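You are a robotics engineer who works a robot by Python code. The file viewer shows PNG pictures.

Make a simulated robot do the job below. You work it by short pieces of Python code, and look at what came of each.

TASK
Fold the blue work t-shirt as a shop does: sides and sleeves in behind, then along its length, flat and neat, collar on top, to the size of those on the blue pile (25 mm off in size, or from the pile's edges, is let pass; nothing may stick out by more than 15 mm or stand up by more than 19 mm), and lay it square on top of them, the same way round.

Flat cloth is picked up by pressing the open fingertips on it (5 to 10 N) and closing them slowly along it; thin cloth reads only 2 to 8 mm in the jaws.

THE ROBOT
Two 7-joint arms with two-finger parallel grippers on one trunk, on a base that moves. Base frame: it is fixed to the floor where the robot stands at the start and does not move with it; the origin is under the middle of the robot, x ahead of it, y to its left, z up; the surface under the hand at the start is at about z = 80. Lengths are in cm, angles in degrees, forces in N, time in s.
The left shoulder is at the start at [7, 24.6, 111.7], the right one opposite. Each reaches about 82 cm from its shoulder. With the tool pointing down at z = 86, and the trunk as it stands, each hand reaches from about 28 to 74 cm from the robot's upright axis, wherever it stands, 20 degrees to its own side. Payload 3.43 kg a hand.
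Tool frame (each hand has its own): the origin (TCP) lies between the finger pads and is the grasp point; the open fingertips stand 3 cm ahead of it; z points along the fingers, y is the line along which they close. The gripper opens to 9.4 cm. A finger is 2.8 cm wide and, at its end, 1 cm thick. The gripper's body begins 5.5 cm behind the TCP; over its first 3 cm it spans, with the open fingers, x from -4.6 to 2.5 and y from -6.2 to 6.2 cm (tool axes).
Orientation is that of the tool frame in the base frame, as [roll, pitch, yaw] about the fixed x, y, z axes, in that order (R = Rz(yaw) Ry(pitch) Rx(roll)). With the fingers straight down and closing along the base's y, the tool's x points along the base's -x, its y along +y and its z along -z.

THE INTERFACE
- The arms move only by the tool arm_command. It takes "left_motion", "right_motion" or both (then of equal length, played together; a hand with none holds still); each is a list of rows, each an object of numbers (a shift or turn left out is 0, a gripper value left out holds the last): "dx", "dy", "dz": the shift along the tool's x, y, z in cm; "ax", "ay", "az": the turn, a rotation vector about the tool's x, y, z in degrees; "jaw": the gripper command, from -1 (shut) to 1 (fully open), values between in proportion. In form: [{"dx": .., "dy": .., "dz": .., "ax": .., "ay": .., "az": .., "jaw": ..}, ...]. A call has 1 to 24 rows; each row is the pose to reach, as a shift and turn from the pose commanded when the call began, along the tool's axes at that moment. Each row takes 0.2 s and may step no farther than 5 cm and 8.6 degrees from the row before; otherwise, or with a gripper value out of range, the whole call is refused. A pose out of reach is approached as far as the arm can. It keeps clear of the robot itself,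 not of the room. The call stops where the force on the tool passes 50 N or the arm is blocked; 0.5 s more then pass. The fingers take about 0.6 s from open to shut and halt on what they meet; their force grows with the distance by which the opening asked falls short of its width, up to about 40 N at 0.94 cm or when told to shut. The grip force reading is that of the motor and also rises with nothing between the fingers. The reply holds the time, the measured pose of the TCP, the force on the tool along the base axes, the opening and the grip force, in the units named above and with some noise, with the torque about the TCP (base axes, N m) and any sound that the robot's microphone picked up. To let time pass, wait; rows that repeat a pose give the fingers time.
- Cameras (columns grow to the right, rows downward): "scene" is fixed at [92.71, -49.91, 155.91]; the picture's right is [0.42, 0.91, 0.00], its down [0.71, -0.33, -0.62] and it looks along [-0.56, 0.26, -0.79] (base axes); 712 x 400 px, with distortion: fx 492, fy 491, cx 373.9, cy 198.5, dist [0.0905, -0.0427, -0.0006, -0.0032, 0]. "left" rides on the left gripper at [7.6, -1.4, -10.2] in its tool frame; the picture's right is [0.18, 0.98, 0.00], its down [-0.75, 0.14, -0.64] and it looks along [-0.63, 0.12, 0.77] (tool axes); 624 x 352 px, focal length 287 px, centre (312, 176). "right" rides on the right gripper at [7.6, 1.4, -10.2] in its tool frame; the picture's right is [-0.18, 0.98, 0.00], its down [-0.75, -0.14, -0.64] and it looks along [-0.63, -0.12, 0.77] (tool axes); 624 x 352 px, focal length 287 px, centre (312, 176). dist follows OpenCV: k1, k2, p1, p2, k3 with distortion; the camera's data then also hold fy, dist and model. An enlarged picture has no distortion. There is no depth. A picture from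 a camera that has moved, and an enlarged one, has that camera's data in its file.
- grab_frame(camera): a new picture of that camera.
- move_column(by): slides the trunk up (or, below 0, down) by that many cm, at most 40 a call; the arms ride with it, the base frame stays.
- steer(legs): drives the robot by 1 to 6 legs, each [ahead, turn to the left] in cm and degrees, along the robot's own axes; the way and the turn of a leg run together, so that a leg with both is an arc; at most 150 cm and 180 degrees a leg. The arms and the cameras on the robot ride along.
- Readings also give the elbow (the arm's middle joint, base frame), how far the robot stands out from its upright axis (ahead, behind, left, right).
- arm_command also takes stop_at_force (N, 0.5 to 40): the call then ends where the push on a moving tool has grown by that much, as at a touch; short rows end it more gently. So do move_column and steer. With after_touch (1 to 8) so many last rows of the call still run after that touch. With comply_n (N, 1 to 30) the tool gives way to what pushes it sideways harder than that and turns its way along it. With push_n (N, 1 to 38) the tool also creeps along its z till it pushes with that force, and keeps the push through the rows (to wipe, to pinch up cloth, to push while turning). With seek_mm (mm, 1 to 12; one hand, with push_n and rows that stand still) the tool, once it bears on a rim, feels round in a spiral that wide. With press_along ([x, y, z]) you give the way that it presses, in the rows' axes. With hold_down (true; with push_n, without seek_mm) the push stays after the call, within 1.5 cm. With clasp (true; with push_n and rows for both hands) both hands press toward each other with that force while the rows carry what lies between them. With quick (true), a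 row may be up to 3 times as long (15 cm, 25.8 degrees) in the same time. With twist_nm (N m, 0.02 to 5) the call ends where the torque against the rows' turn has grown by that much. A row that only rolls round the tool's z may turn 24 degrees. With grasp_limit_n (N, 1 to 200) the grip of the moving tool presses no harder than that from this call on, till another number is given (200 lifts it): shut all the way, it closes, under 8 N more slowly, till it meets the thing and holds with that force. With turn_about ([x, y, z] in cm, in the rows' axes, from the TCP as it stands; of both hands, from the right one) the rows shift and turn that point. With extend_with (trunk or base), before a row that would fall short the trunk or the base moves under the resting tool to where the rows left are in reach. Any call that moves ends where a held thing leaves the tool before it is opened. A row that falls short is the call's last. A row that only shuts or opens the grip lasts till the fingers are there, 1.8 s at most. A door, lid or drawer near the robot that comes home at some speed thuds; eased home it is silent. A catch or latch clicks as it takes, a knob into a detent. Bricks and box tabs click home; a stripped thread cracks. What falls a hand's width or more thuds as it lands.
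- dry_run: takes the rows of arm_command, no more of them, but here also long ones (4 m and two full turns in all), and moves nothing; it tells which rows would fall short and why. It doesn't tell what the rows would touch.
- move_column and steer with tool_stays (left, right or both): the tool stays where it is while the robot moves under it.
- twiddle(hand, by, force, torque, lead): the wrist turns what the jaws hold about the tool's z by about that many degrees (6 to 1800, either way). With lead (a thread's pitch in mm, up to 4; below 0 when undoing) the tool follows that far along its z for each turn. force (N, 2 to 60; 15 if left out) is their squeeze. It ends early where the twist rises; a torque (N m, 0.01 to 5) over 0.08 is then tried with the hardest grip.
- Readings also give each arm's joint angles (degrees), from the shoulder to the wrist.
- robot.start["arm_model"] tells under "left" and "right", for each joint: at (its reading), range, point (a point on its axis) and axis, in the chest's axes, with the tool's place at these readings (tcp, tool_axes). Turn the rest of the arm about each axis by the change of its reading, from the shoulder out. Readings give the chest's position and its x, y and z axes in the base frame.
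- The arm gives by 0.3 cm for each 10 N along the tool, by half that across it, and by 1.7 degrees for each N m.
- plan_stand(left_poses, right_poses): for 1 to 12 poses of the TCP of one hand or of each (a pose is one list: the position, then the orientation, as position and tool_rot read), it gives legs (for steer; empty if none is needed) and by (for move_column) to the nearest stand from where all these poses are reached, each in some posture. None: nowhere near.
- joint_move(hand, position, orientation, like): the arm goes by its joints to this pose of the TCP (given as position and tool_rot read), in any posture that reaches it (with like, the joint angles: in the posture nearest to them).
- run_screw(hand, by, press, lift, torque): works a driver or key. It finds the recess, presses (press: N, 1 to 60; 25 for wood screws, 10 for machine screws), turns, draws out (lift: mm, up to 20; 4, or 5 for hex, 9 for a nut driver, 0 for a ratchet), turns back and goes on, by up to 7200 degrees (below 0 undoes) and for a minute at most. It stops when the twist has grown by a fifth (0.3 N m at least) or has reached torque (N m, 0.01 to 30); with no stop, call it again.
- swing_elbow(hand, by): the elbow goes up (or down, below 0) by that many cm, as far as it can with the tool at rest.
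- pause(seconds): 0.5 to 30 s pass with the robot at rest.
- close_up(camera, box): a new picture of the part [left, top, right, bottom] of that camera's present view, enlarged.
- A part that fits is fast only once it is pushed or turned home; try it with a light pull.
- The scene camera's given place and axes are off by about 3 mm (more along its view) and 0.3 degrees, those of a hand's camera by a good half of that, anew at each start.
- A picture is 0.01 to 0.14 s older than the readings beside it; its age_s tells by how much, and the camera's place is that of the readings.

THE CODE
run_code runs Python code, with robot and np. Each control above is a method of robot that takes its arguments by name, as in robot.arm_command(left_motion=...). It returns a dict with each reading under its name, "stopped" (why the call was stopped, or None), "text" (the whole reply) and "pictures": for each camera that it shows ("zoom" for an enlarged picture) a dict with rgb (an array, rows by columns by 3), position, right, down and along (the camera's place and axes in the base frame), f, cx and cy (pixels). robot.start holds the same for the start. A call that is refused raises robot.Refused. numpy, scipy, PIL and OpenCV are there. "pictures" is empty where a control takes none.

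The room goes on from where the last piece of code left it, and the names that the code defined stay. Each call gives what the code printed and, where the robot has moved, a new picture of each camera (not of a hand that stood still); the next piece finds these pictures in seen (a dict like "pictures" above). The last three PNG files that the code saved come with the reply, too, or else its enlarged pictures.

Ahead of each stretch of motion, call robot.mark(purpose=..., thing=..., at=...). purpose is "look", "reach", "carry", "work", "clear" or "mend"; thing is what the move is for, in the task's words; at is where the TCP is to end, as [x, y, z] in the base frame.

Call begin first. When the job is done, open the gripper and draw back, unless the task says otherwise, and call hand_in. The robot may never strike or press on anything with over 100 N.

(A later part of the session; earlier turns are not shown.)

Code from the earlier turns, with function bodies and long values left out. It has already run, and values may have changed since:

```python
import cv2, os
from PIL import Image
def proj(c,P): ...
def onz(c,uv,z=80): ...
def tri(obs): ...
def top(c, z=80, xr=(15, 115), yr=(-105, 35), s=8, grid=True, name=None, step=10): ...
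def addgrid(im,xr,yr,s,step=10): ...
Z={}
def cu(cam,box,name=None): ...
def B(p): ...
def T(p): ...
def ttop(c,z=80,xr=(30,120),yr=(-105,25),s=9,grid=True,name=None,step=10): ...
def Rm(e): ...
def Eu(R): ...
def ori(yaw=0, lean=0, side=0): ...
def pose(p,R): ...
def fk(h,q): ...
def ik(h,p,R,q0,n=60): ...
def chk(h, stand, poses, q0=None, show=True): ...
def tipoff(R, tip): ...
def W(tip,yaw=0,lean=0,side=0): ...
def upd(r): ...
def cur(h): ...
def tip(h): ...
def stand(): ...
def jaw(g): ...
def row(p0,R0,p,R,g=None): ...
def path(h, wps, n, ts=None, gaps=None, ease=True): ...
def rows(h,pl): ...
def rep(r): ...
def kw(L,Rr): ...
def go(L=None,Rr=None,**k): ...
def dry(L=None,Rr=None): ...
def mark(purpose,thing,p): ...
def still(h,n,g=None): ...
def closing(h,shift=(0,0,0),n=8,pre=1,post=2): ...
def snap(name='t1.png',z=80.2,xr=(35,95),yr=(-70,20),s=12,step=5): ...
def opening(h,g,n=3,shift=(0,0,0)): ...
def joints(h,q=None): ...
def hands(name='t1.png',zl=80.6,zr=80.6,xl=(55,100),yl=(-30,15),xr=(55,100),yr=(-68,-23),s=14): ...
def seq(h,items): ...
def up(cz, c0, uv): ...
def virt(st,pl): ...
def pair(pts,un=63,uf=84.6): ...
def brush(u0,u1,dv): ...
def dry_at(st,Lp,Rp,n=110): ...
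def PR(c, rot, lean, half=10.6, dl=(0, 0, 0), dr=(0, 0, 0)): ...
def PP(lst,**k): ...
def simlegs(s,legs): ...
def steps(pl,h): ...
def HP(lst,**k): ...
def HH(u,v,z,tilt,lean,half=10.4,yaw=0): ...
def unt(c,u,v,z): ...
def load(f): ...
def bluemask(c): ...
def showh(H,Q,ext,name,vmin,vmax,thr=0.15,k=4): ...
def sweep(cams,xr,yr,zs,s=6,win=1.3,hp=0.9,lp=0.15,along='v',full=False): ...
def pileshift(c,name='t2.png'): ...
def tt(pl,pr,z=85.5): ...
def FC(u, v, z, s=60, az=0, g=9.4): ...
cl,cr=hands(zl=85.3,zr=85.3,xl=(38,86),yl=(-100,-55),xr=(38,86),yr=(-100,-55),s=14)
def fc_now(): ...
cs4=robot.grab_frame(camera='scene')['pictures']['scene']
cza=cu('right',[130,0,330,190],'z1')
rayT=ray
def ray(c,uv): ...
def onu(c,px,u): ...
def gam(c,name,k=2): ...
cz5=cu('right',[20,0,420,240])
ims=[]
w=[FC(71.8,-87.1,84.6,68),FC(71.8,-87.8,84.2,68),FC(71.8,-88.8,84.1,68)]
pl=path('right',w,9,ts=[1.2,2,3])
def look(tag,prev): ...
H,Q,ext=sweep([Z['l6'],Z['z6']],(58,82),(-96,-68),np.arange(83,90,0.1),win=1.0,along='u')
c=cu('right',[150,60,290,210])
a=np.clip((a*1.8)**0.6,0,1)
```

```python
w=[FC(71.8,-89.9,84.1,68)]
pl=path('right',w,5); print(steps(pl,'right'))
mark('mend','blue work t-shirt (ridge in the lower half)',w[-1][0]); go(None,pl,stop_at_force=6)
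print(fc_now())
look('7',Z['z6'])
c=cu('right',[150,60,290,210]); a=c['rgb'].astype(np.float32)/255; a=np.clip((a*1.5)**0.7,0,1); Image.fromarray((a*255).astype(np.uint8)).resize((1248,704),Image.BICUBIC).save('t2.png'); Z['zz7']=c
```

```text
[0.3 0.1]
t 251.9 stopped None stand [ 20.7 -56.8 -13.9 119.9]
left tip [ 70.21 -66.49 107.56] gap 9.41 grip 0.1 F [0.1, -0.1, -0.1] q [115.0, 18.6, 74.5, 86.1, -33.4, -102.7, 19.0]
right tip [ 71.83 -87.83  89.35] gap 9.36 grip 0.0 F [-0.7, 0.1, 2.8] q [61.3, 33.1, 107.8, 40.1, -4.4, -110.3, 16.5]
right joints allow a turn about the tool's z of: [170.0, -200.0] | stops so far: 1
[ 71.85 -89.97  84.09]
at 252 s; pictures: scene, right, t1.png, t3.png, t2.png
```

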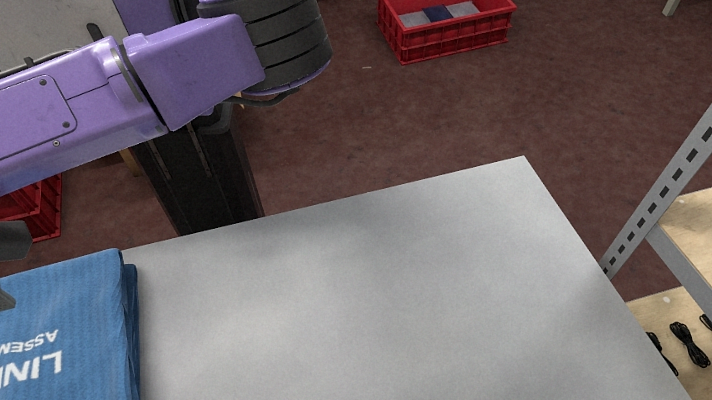

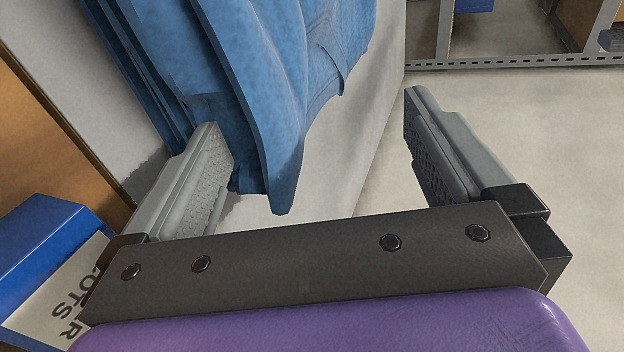

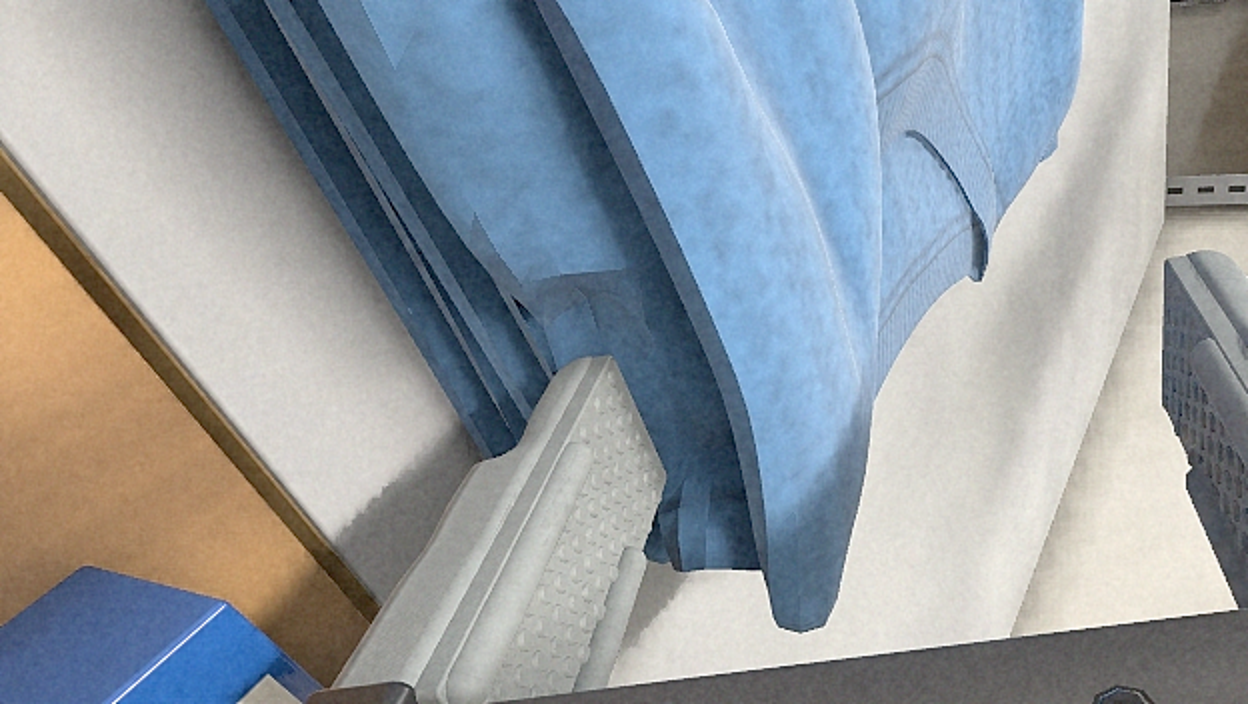

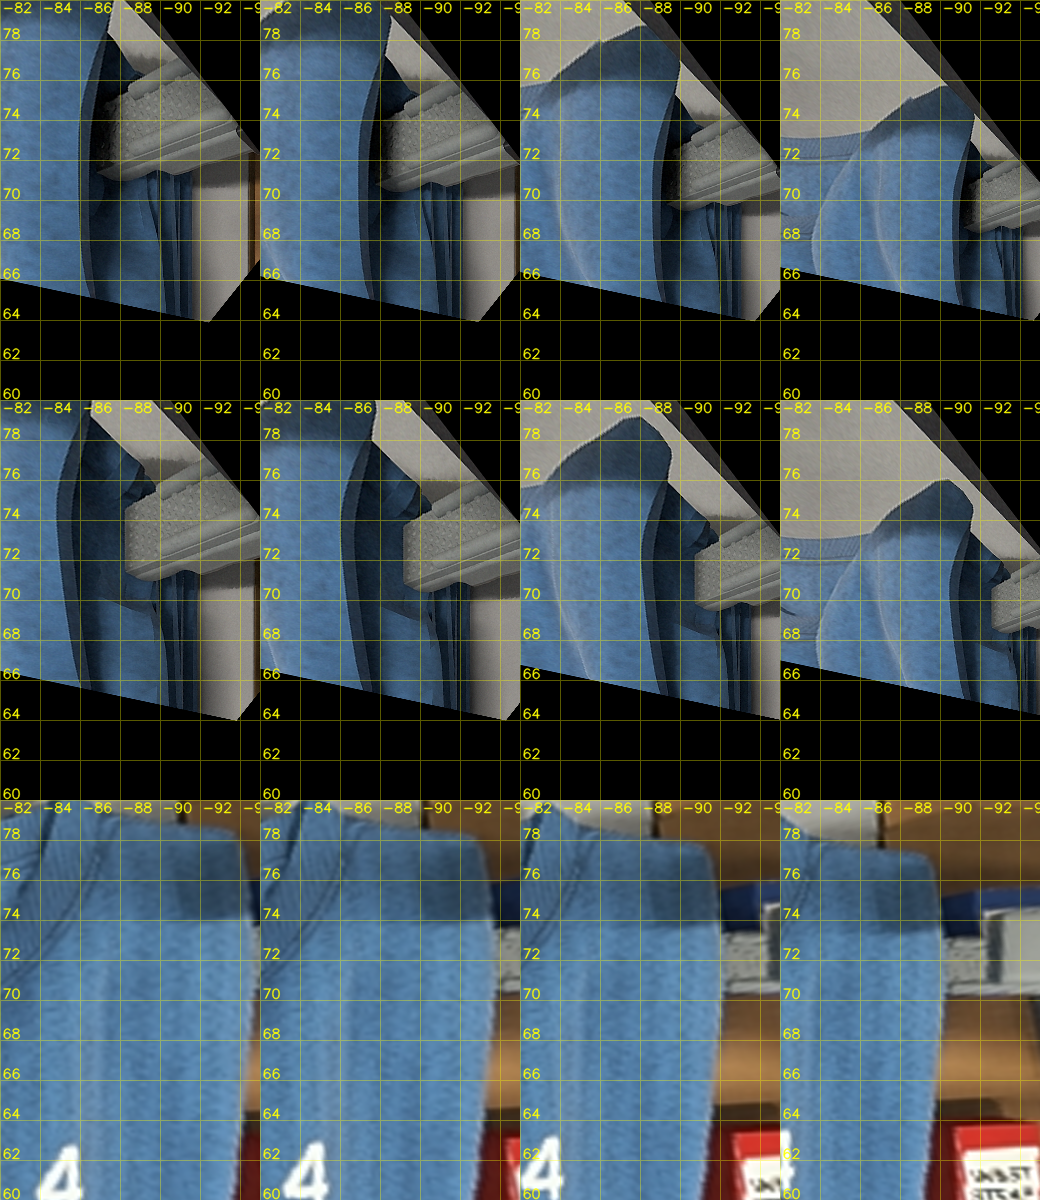

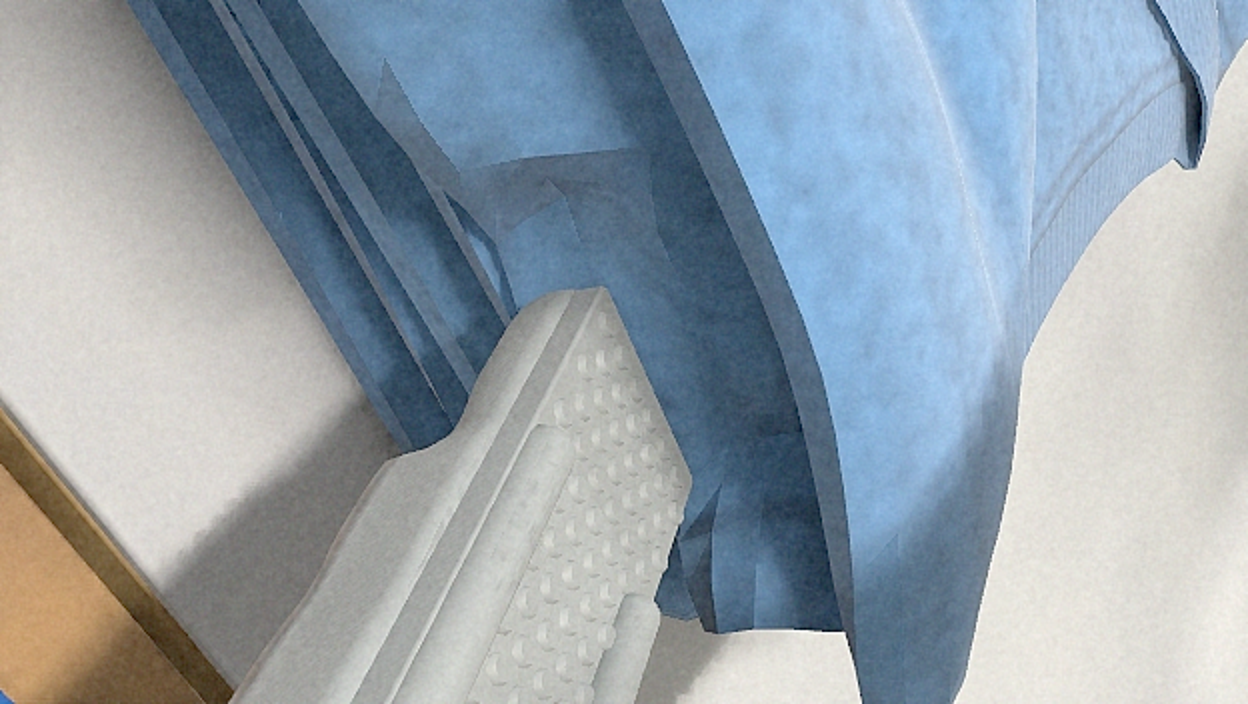

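```python
w=[FC(72.2,-92.0,85.0,68),FC(73.5,-93.5,87.0,72)]
pl=path('right',w,7); print(steps(pl,'right'))
mark('mend','blue work t-shirt (ridge in the lower half)',w[-1][0]); go(None,pl)
print(fc_now())
look('8',Z['z7'])
c=cu('right',[110,20,290,200]); a=c['rgb'].astype(np.float32)/255; a=np.clip((a*1.5)**0.7,0,1); Image.fromarray((a*255).astype(np.uint8)).resize((1248,704),Image.BICUBIC).save('t2.png'); Z['zz8']=c
```

```text
[0.9 1.1]
t 253.8 stopped None stand [ 20.7 -56.8 -13.9 120. ]
left tip [ 70.22 -66.47 107.55] gap 9.41 grip 0.1 F [0.4, -0.3, -0.2] q [114.9, 18.6, 74.5, 86.1, -33.6, -102.6, 18.9]
right tip [ 72.84 -90.96  91.44] gap 9.36 grip 0.0 F [-0.8, 0.7, 2.1] q [66.8, 21.0, 114.4, 12.4, 1.8, -132.9, 23.4]
right hand out of reach, approached as far as the arm can: row 6 (row 6: the arm is stretched; short by 0.7 cm and 1.0 degrees) | right joints allow a turn about the tool's z of: [150.0, -200.0] | stops so far: 1
[ 72.82 -92.89  86.1 ]
at 254 s; pictures: scene, right, t1.png, t3.png, t2.png
```

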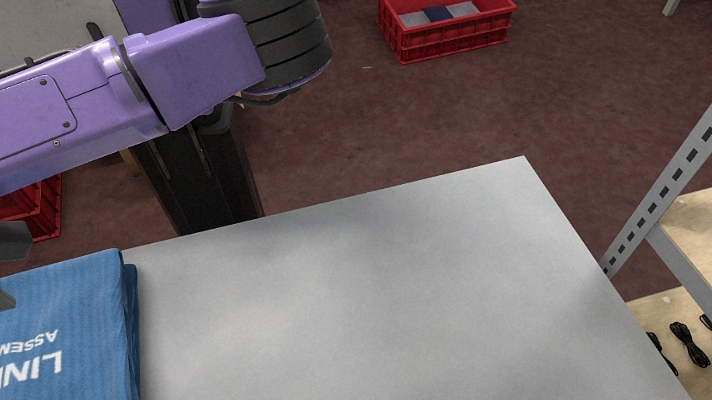

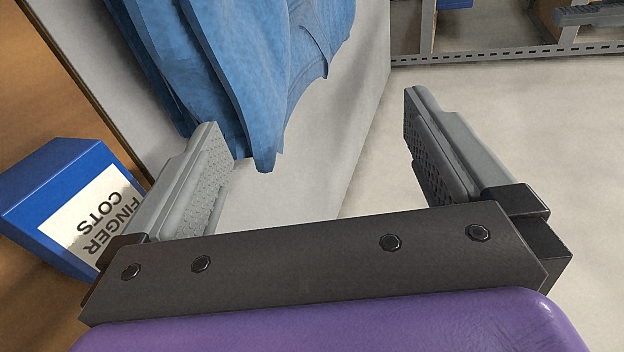

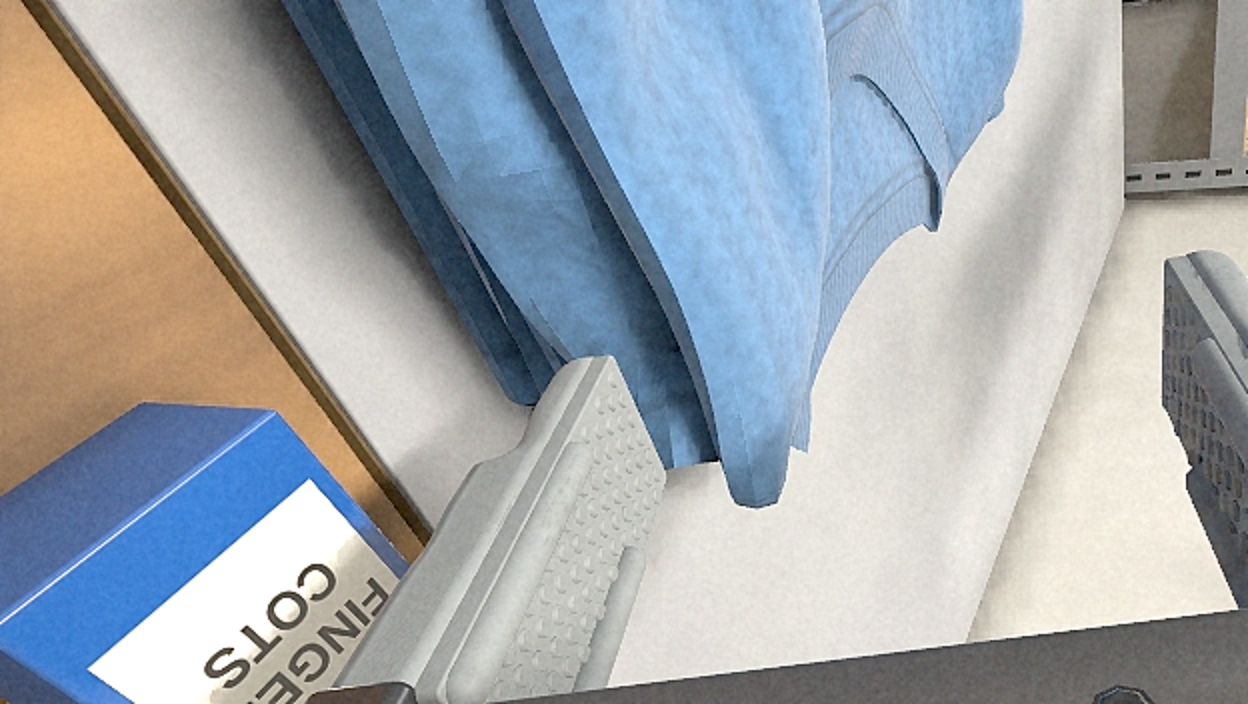

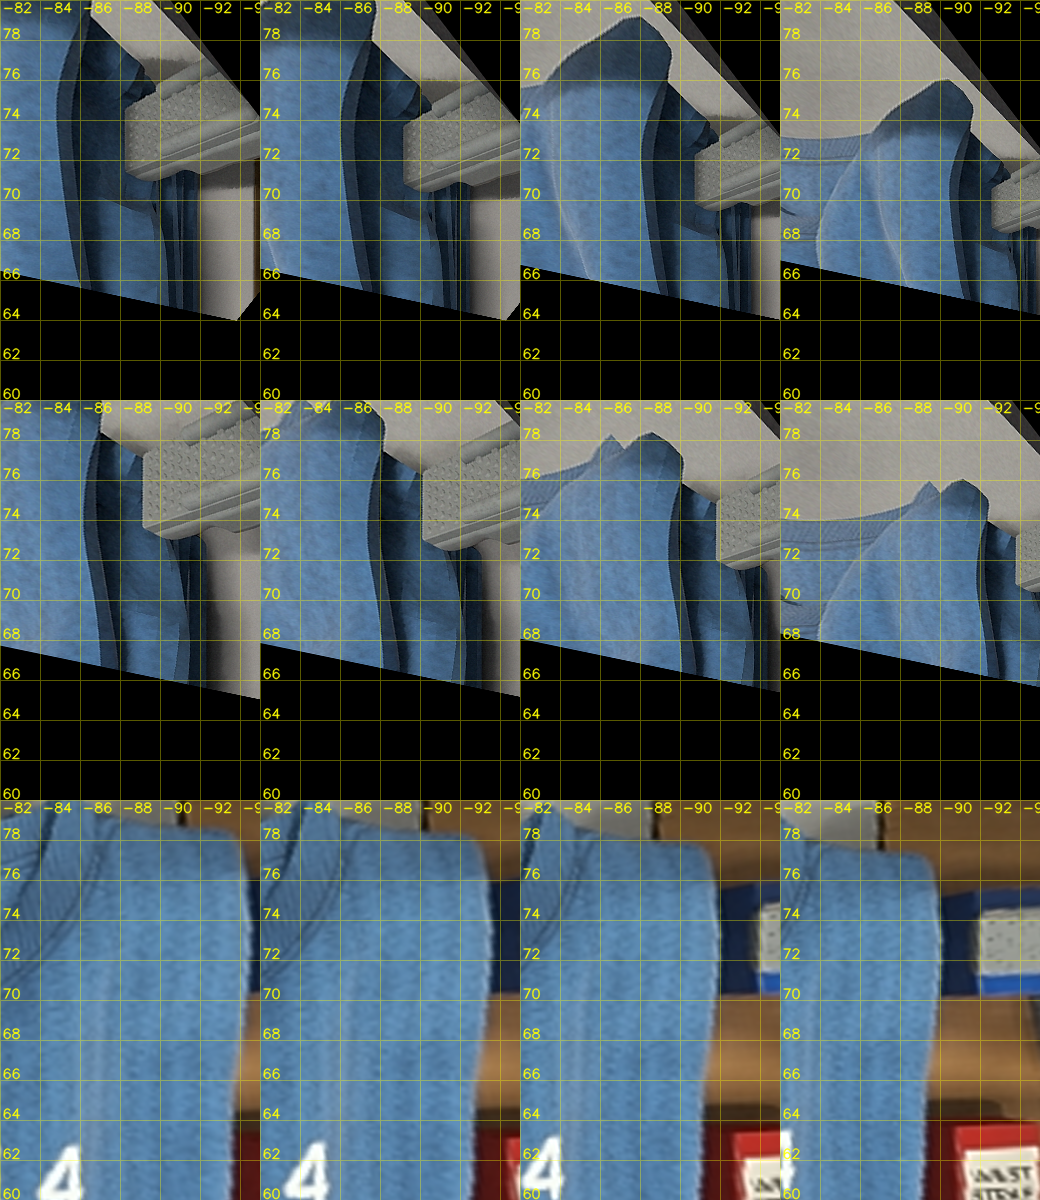

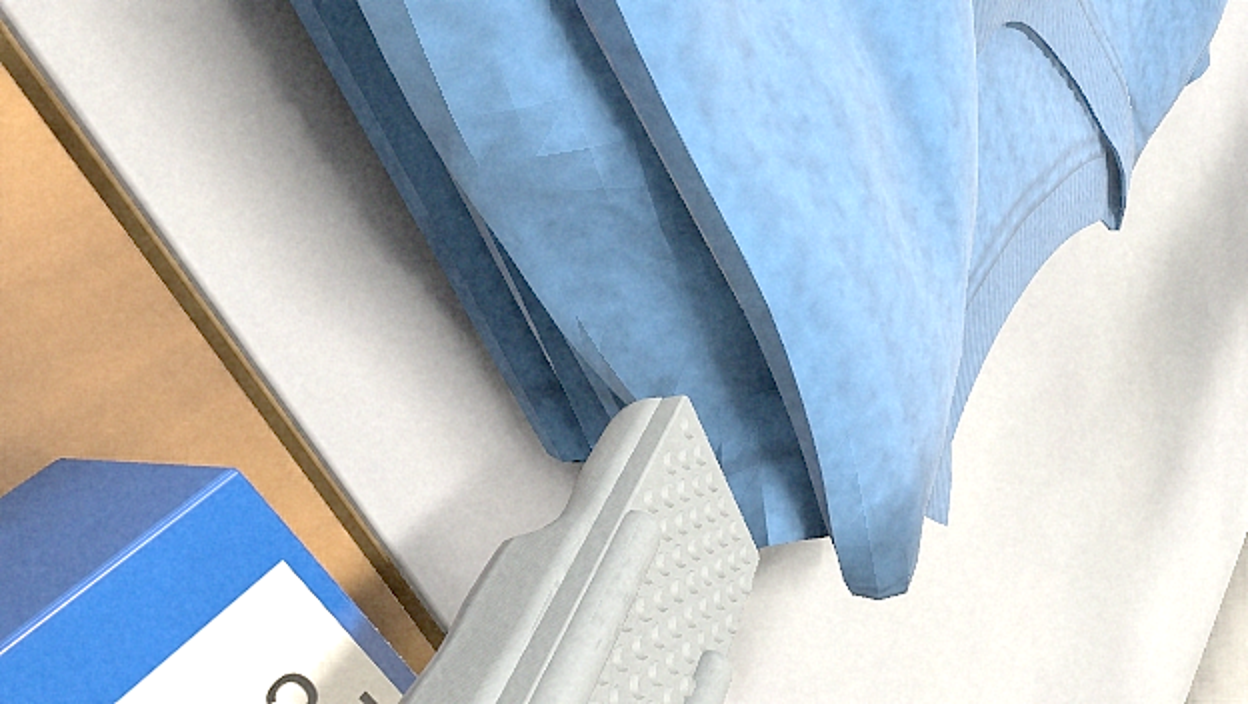

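```python
H,Q,ext=sweep([Z['l8'],Z['z8']],(58,82),(-96,-68),np.arange(84,89,0.1),win=1.0,along='u'); showh(H,Q,ext,'t1.png',84,89,0.1)
cs8=robot.grab_frame(camera='scene')['pictures']['scene']
a=np.hstack([ttop(c,z=83.3,xr=(38,72),yr=(-80,-56),s=22,step=2) for c in (cs4,cs8)]); Image.fromarray(a).save('t2.png')
a=np.hstack([ttop(c,z=85.8,xr=(38,86),yr=(-100,-58),s=15,step=5) for c in (cl,Z['l8'])]); Image.fromarray(a).save('t3.png')
```

```text
at 254 s; pictures: t1.png, t2.png, t3.png
```

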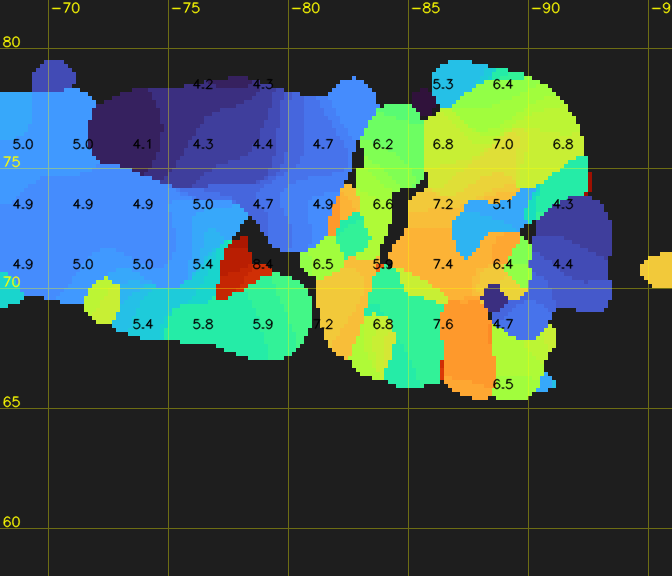

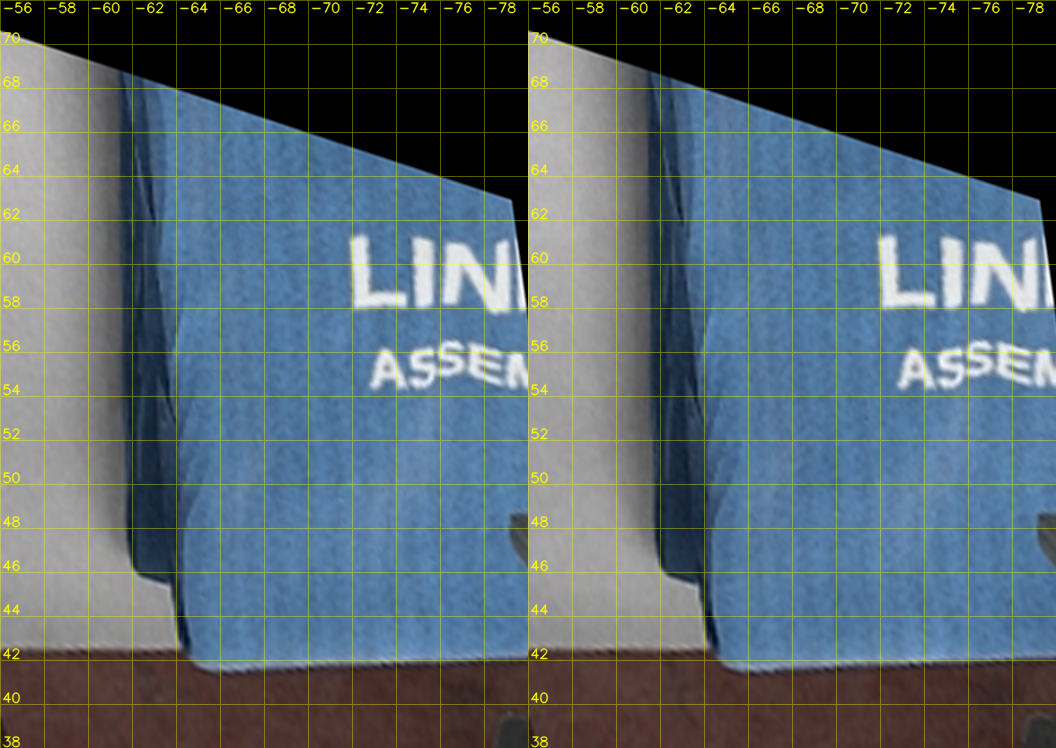

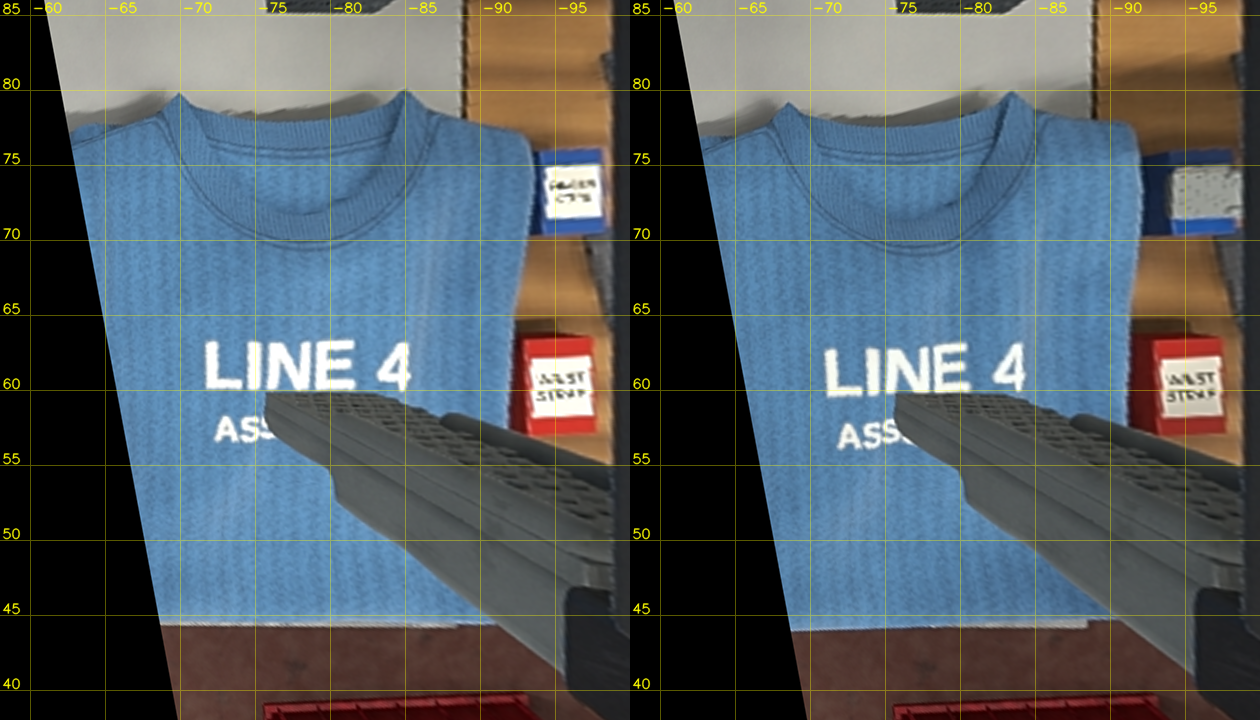

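```python
wr=[W([71,-92.5,97],15,0,48),W([66,-92,105],60,0,15),W([63.5,-91.5,107.5],90,0,0)]
wl=[W([63.5,-61.5,107.5],-90,0,0)]
pr=path('right',wr,19); pl=path('left',wl,19); print(steps(pr,'right'),steps(pl,'left')); r=dry(pl,pr)
if 'every row' in r['text']:
    mark('clear','blue work t-shirt',wr[-1][0]); go(pl,pr)
    cl9,cr9=hands(zl=85.3,zr=85.3,xl=(38,86),yl=(-100,-55),xr=(38,86),yr=(-100,-55),s=14)
    H,Q,ext=sweep([cl9,cr9],(42,82),(-96,-58),np.arange(83,89,0.1),win=1.2,along='u'); showh(H,Q,ext,'t2.png',84,88.5,0.12)
```

```text
[1.5 7.3] [0.5 0. ]
DRY every row is in reach
t 258.1 stopped None stand [ 20.7 -56.7 -13.9 119.9]
left tip [ 63.53 -61.46 107.46] gap 9.41 grip 0.1 F [0.8, -0.2, 0.0] q [120.9, 30.1, 73.3, 108.2, -34.2, -98.5, 26.2]
right tip [ 63.47 -91.61 107.5 ] gap 9.36 grip 0.0 F [0.5, -0.4, 0.1] q [89.2, 53.2, 106.3, 102.2, -37.8, -133.4, -5.4]
left joints allow a turn about the tool's z of: [240.0, -210.0] | right joints allow a turn about the tool's z of: [270.0, -190.0] | stops so far: 1
at 258 s; pictures: scene, right, left, t1.png, t2.png
```

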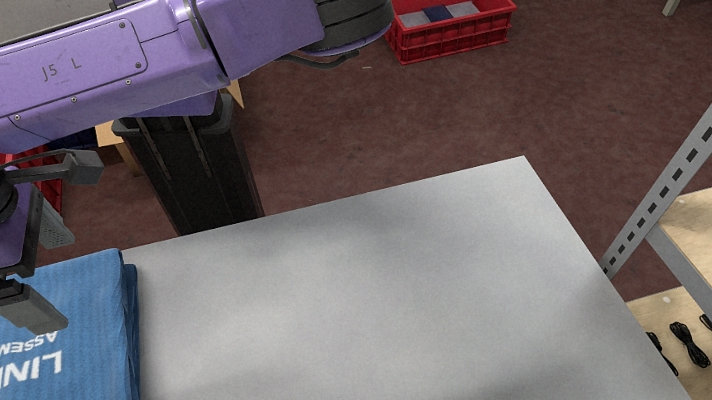

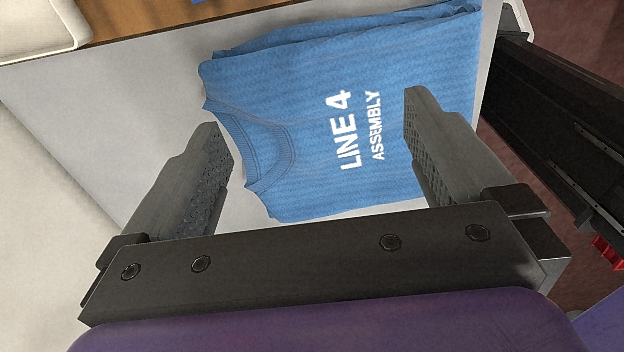

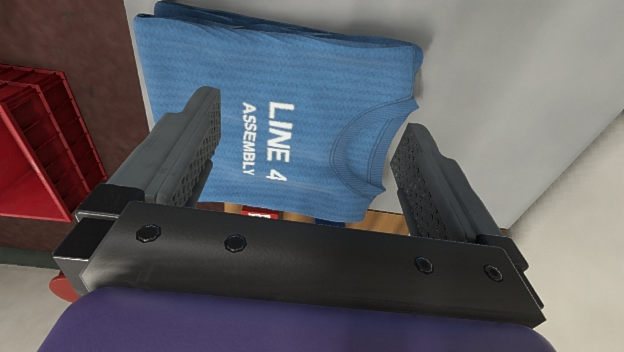

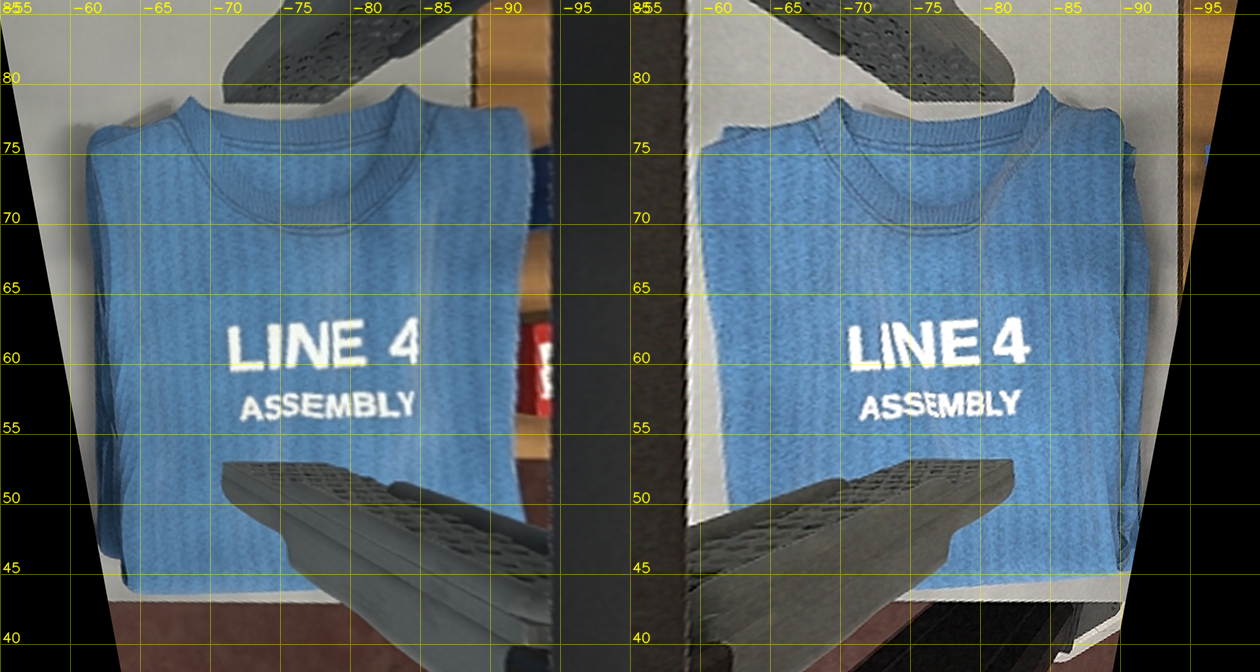

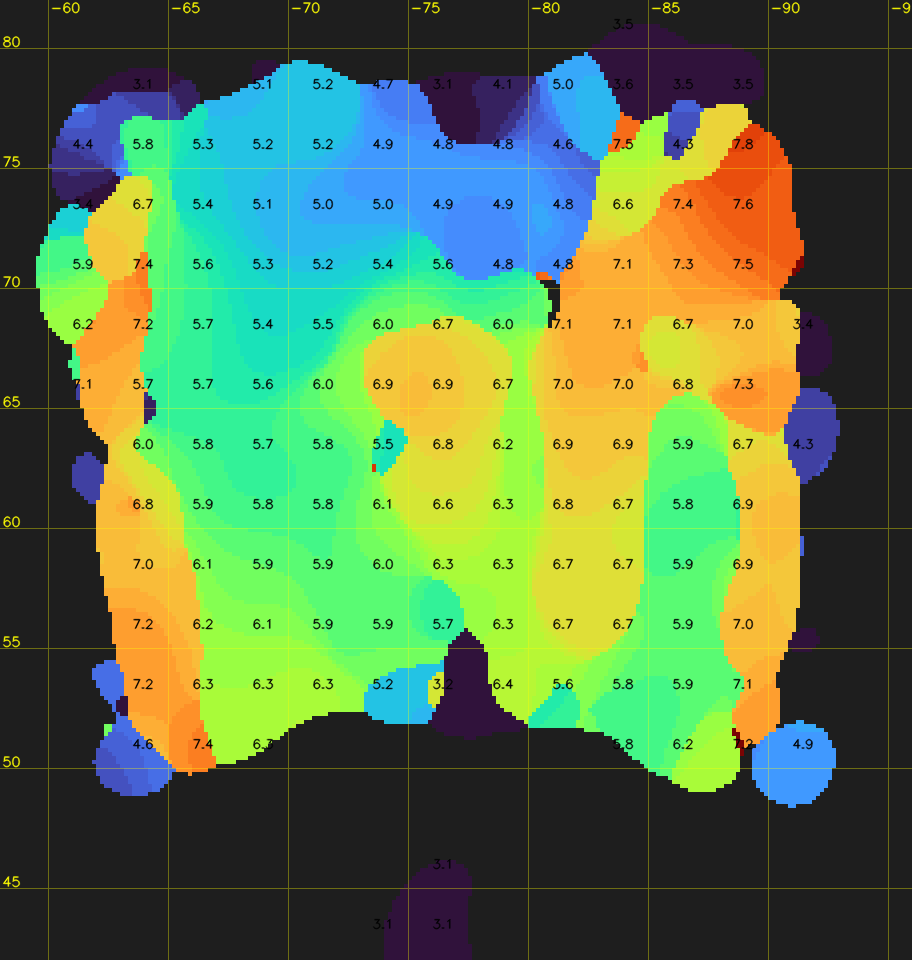

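```python
zl=[cu('left',b) for b in ([120,0,300,120],[260,20,440,140],[170,100,400,230])]
zr=[cu('right',b) for b in ([180,10,360,130],[320,0,500,120],[200,100,430,230])]
cs9=robot.grab_frame(camera='scene')['pictures']['scene']
def mosaic(cams,z,xr,yr,s):
    xs=np.arange(xr[1],xr[0],-1/s); ys=np.arange(yr[1],yr[0],-1/s); X,Y=np.meshgrid(xs,ys,indexing='ij'); P=B(np.stack([X,Y,np.full_like(X,z)],-1))
    out=np.zeros(X.shape+(3,),np.uint8)
    for c in cams:
        uv=proj(c,P).astype(np.float32); im=cv2.remap(np.ascontiguousarray(c['rgb']),uv[...,0],uv[...,1],cv2.INTER_CUBIC)
        m=(uv[...,0]>1)&(uv[...,0]<c['rgb'].shape[1]-2)&(uv[...,1]>1)&(uv[...,1]<c['rgb'].shape[0]-2); out[m]=im[m]
    return out
xr=(40,82)
a=addgrid(mosaic([cl9]+zl,84.5,xr,(-70,-58),24),xr,(-70,-58),24,2); b=addgrid(mosaic([cr9]+zr,84.0,xr,(-95,-83),24),xr,(-95,-83),24,2)
a2=addgrid(mosaic([cl9]+zl,86,xr,(-70,-58),24),xr,(-70,-58),24,2); b2=addgrid(mosaic([cr9]+zr,86.5,xr,(-95,-83),24),xr,(-95,-83),24,2)
im=np.hstack([a,a2,b,b2]).astype(np.float32)/255
Image.fromarray((np.clip((im*1.2)**0.8,0,1)*255).astype(np.uint8)).save('t1.png')
H,Q,ext=sweep([cl9,cr9,Z['l8'],Z['r8'],cs9],(42,82),(-96,-58),np.arange(83,89,0.1),win=1.2,along='u'); showh(H,Q,ext,'t2.png',84,88.5,0.08)
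gam(zr[0],'t3.png')
```

```text
at 258 s; pictures: t1.png, t2.png, t3.png
```

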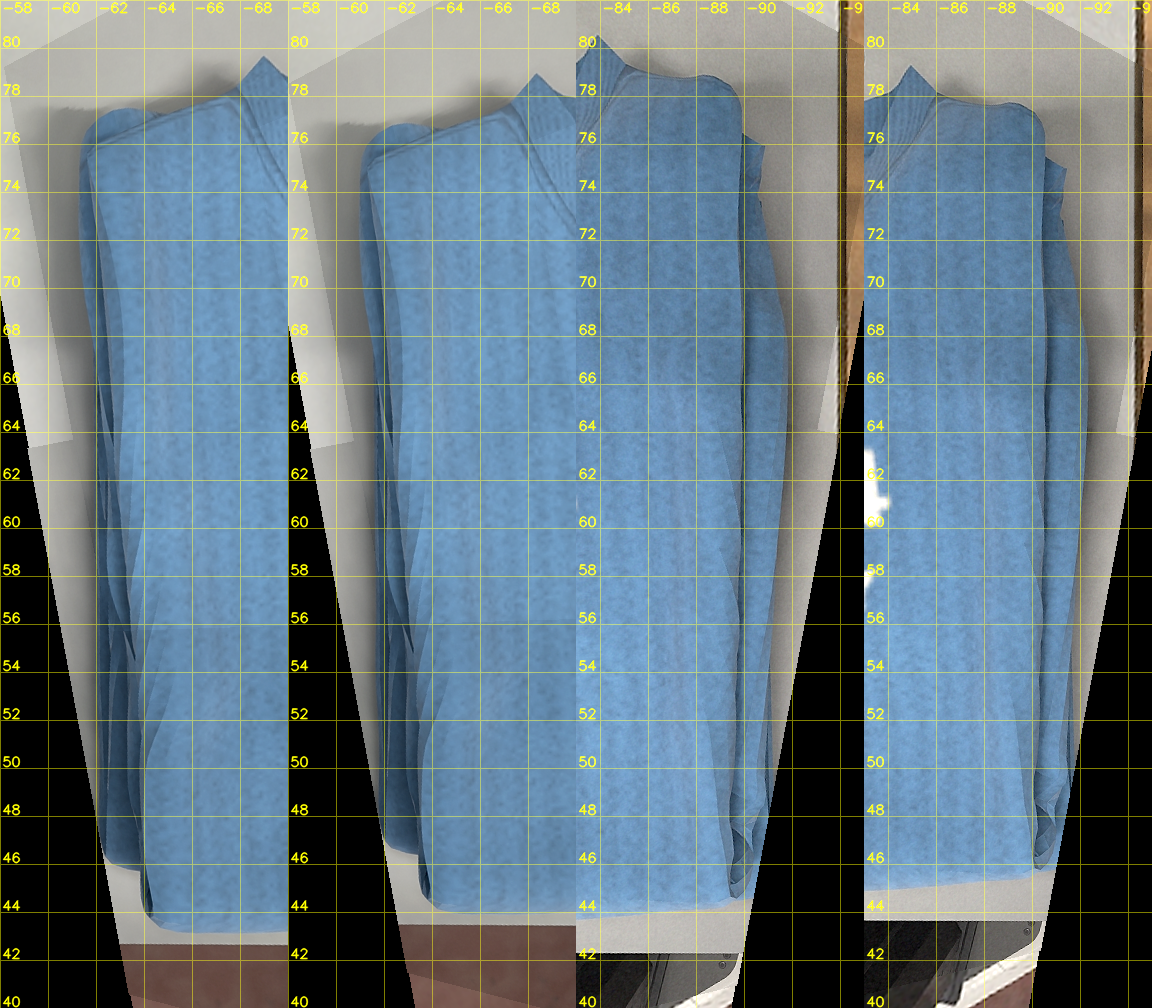

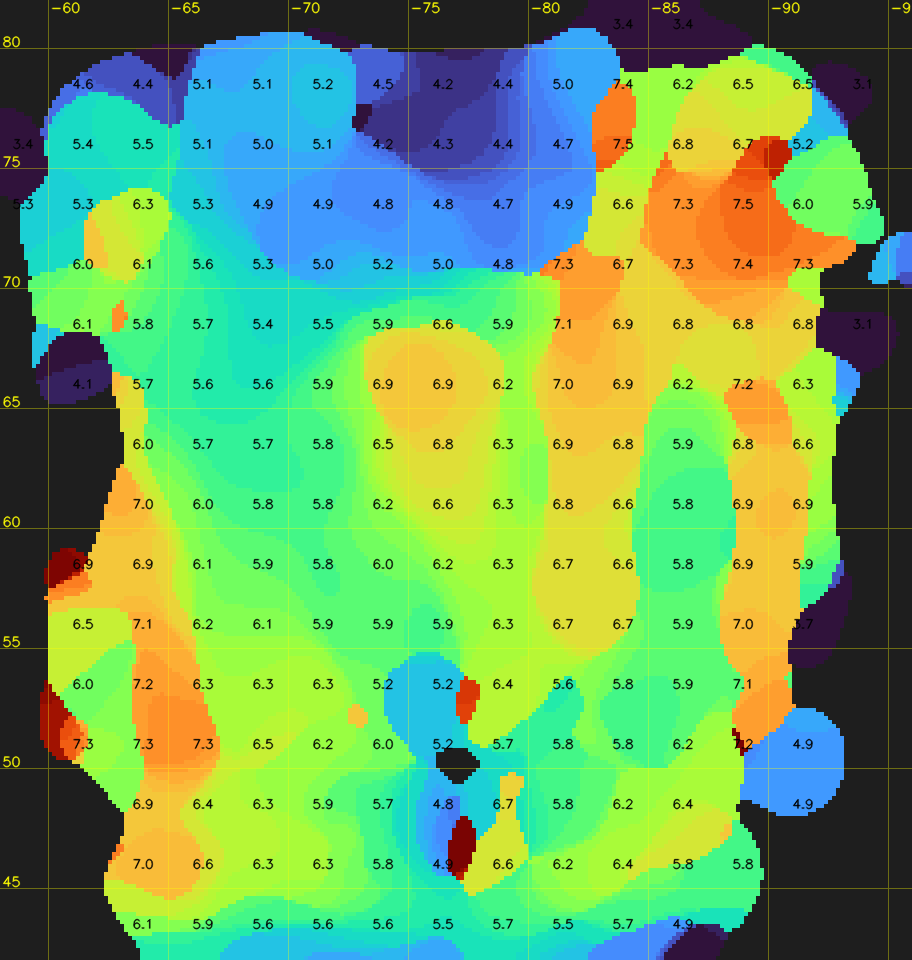

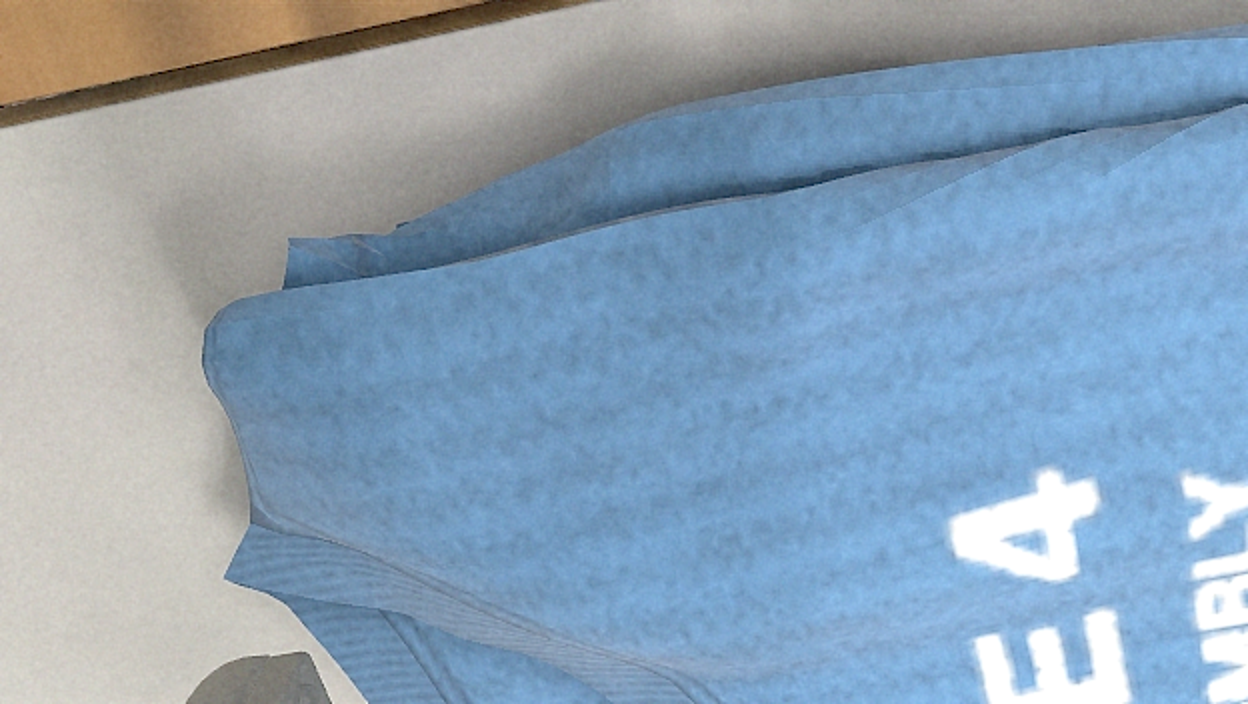

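```python
w=[W([64.5,-92.5,101],45,0,30),FC(65.3,-94.0,86.4,68)]
pl=path('right',w,18); print(steps(pl,'right')); r=dry(None,pl+[(*FC(65.3,-89.3,84.9,68),None),(*FC(65.3,-87,84.2,68),None)])
if 'every row' in r['text']:
    mark('reach','blue work t-shirt (right edge)',w[-1][0]); go(None,pl); print(fc_now())
    Z['z10']=cu('right',[60,0,460,230]); gam(Z['z10'],'t2.png'); Z['r10']=robot.grab_frame(camera='right')['pictures']['right']
    ims=[]
    xr=(56,78);yr=(-95,-85)
    for z in (83.5,84.2,85.0,85.7,86.4):
        ims.append(np.vstack([addgrid(mosaic([cr9]+zr,z,xr,yr,24),xr,yr,24,2),ttop(Z['z10'],z=z,xr=xr,yr=yr,s=24,step=2)]))
    im=np.hstack(ims).astype(np.float32)/255
    Image.fromarray((np.clip((im*1.3)**0.75,0,1)*255).astype(np.uint8)).save('t1.png')
```

```text
[1.3 7.4]
DRY every row is in reach
t 262.2 stopped None stand [ 20.7 -56.8 -13.9 120. ]
left tip [ 63.5  -61.51 107.51] gap 9.41 grip 0.0 F [-0.1, -0.6, -0.4] q [121.1, 30.2, 73.3, 108.6, -34.7, -98.1, 26.4]
right tip [ 65.3  -91.83  91.66] gap 9.36 grip 0.1 F [-0.9, 0.4, 2.2] q [59.0, 51.6, 105.5, 61.9, -1.1, -106.1, 16.0]
right joints allow a turn about the tool's z of: [170.0, -200.0] | stops so far: 1
[ 65.32 -93.96  86.39]
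at 262 s; pictures: scene, right, t2.png, t1.png
```

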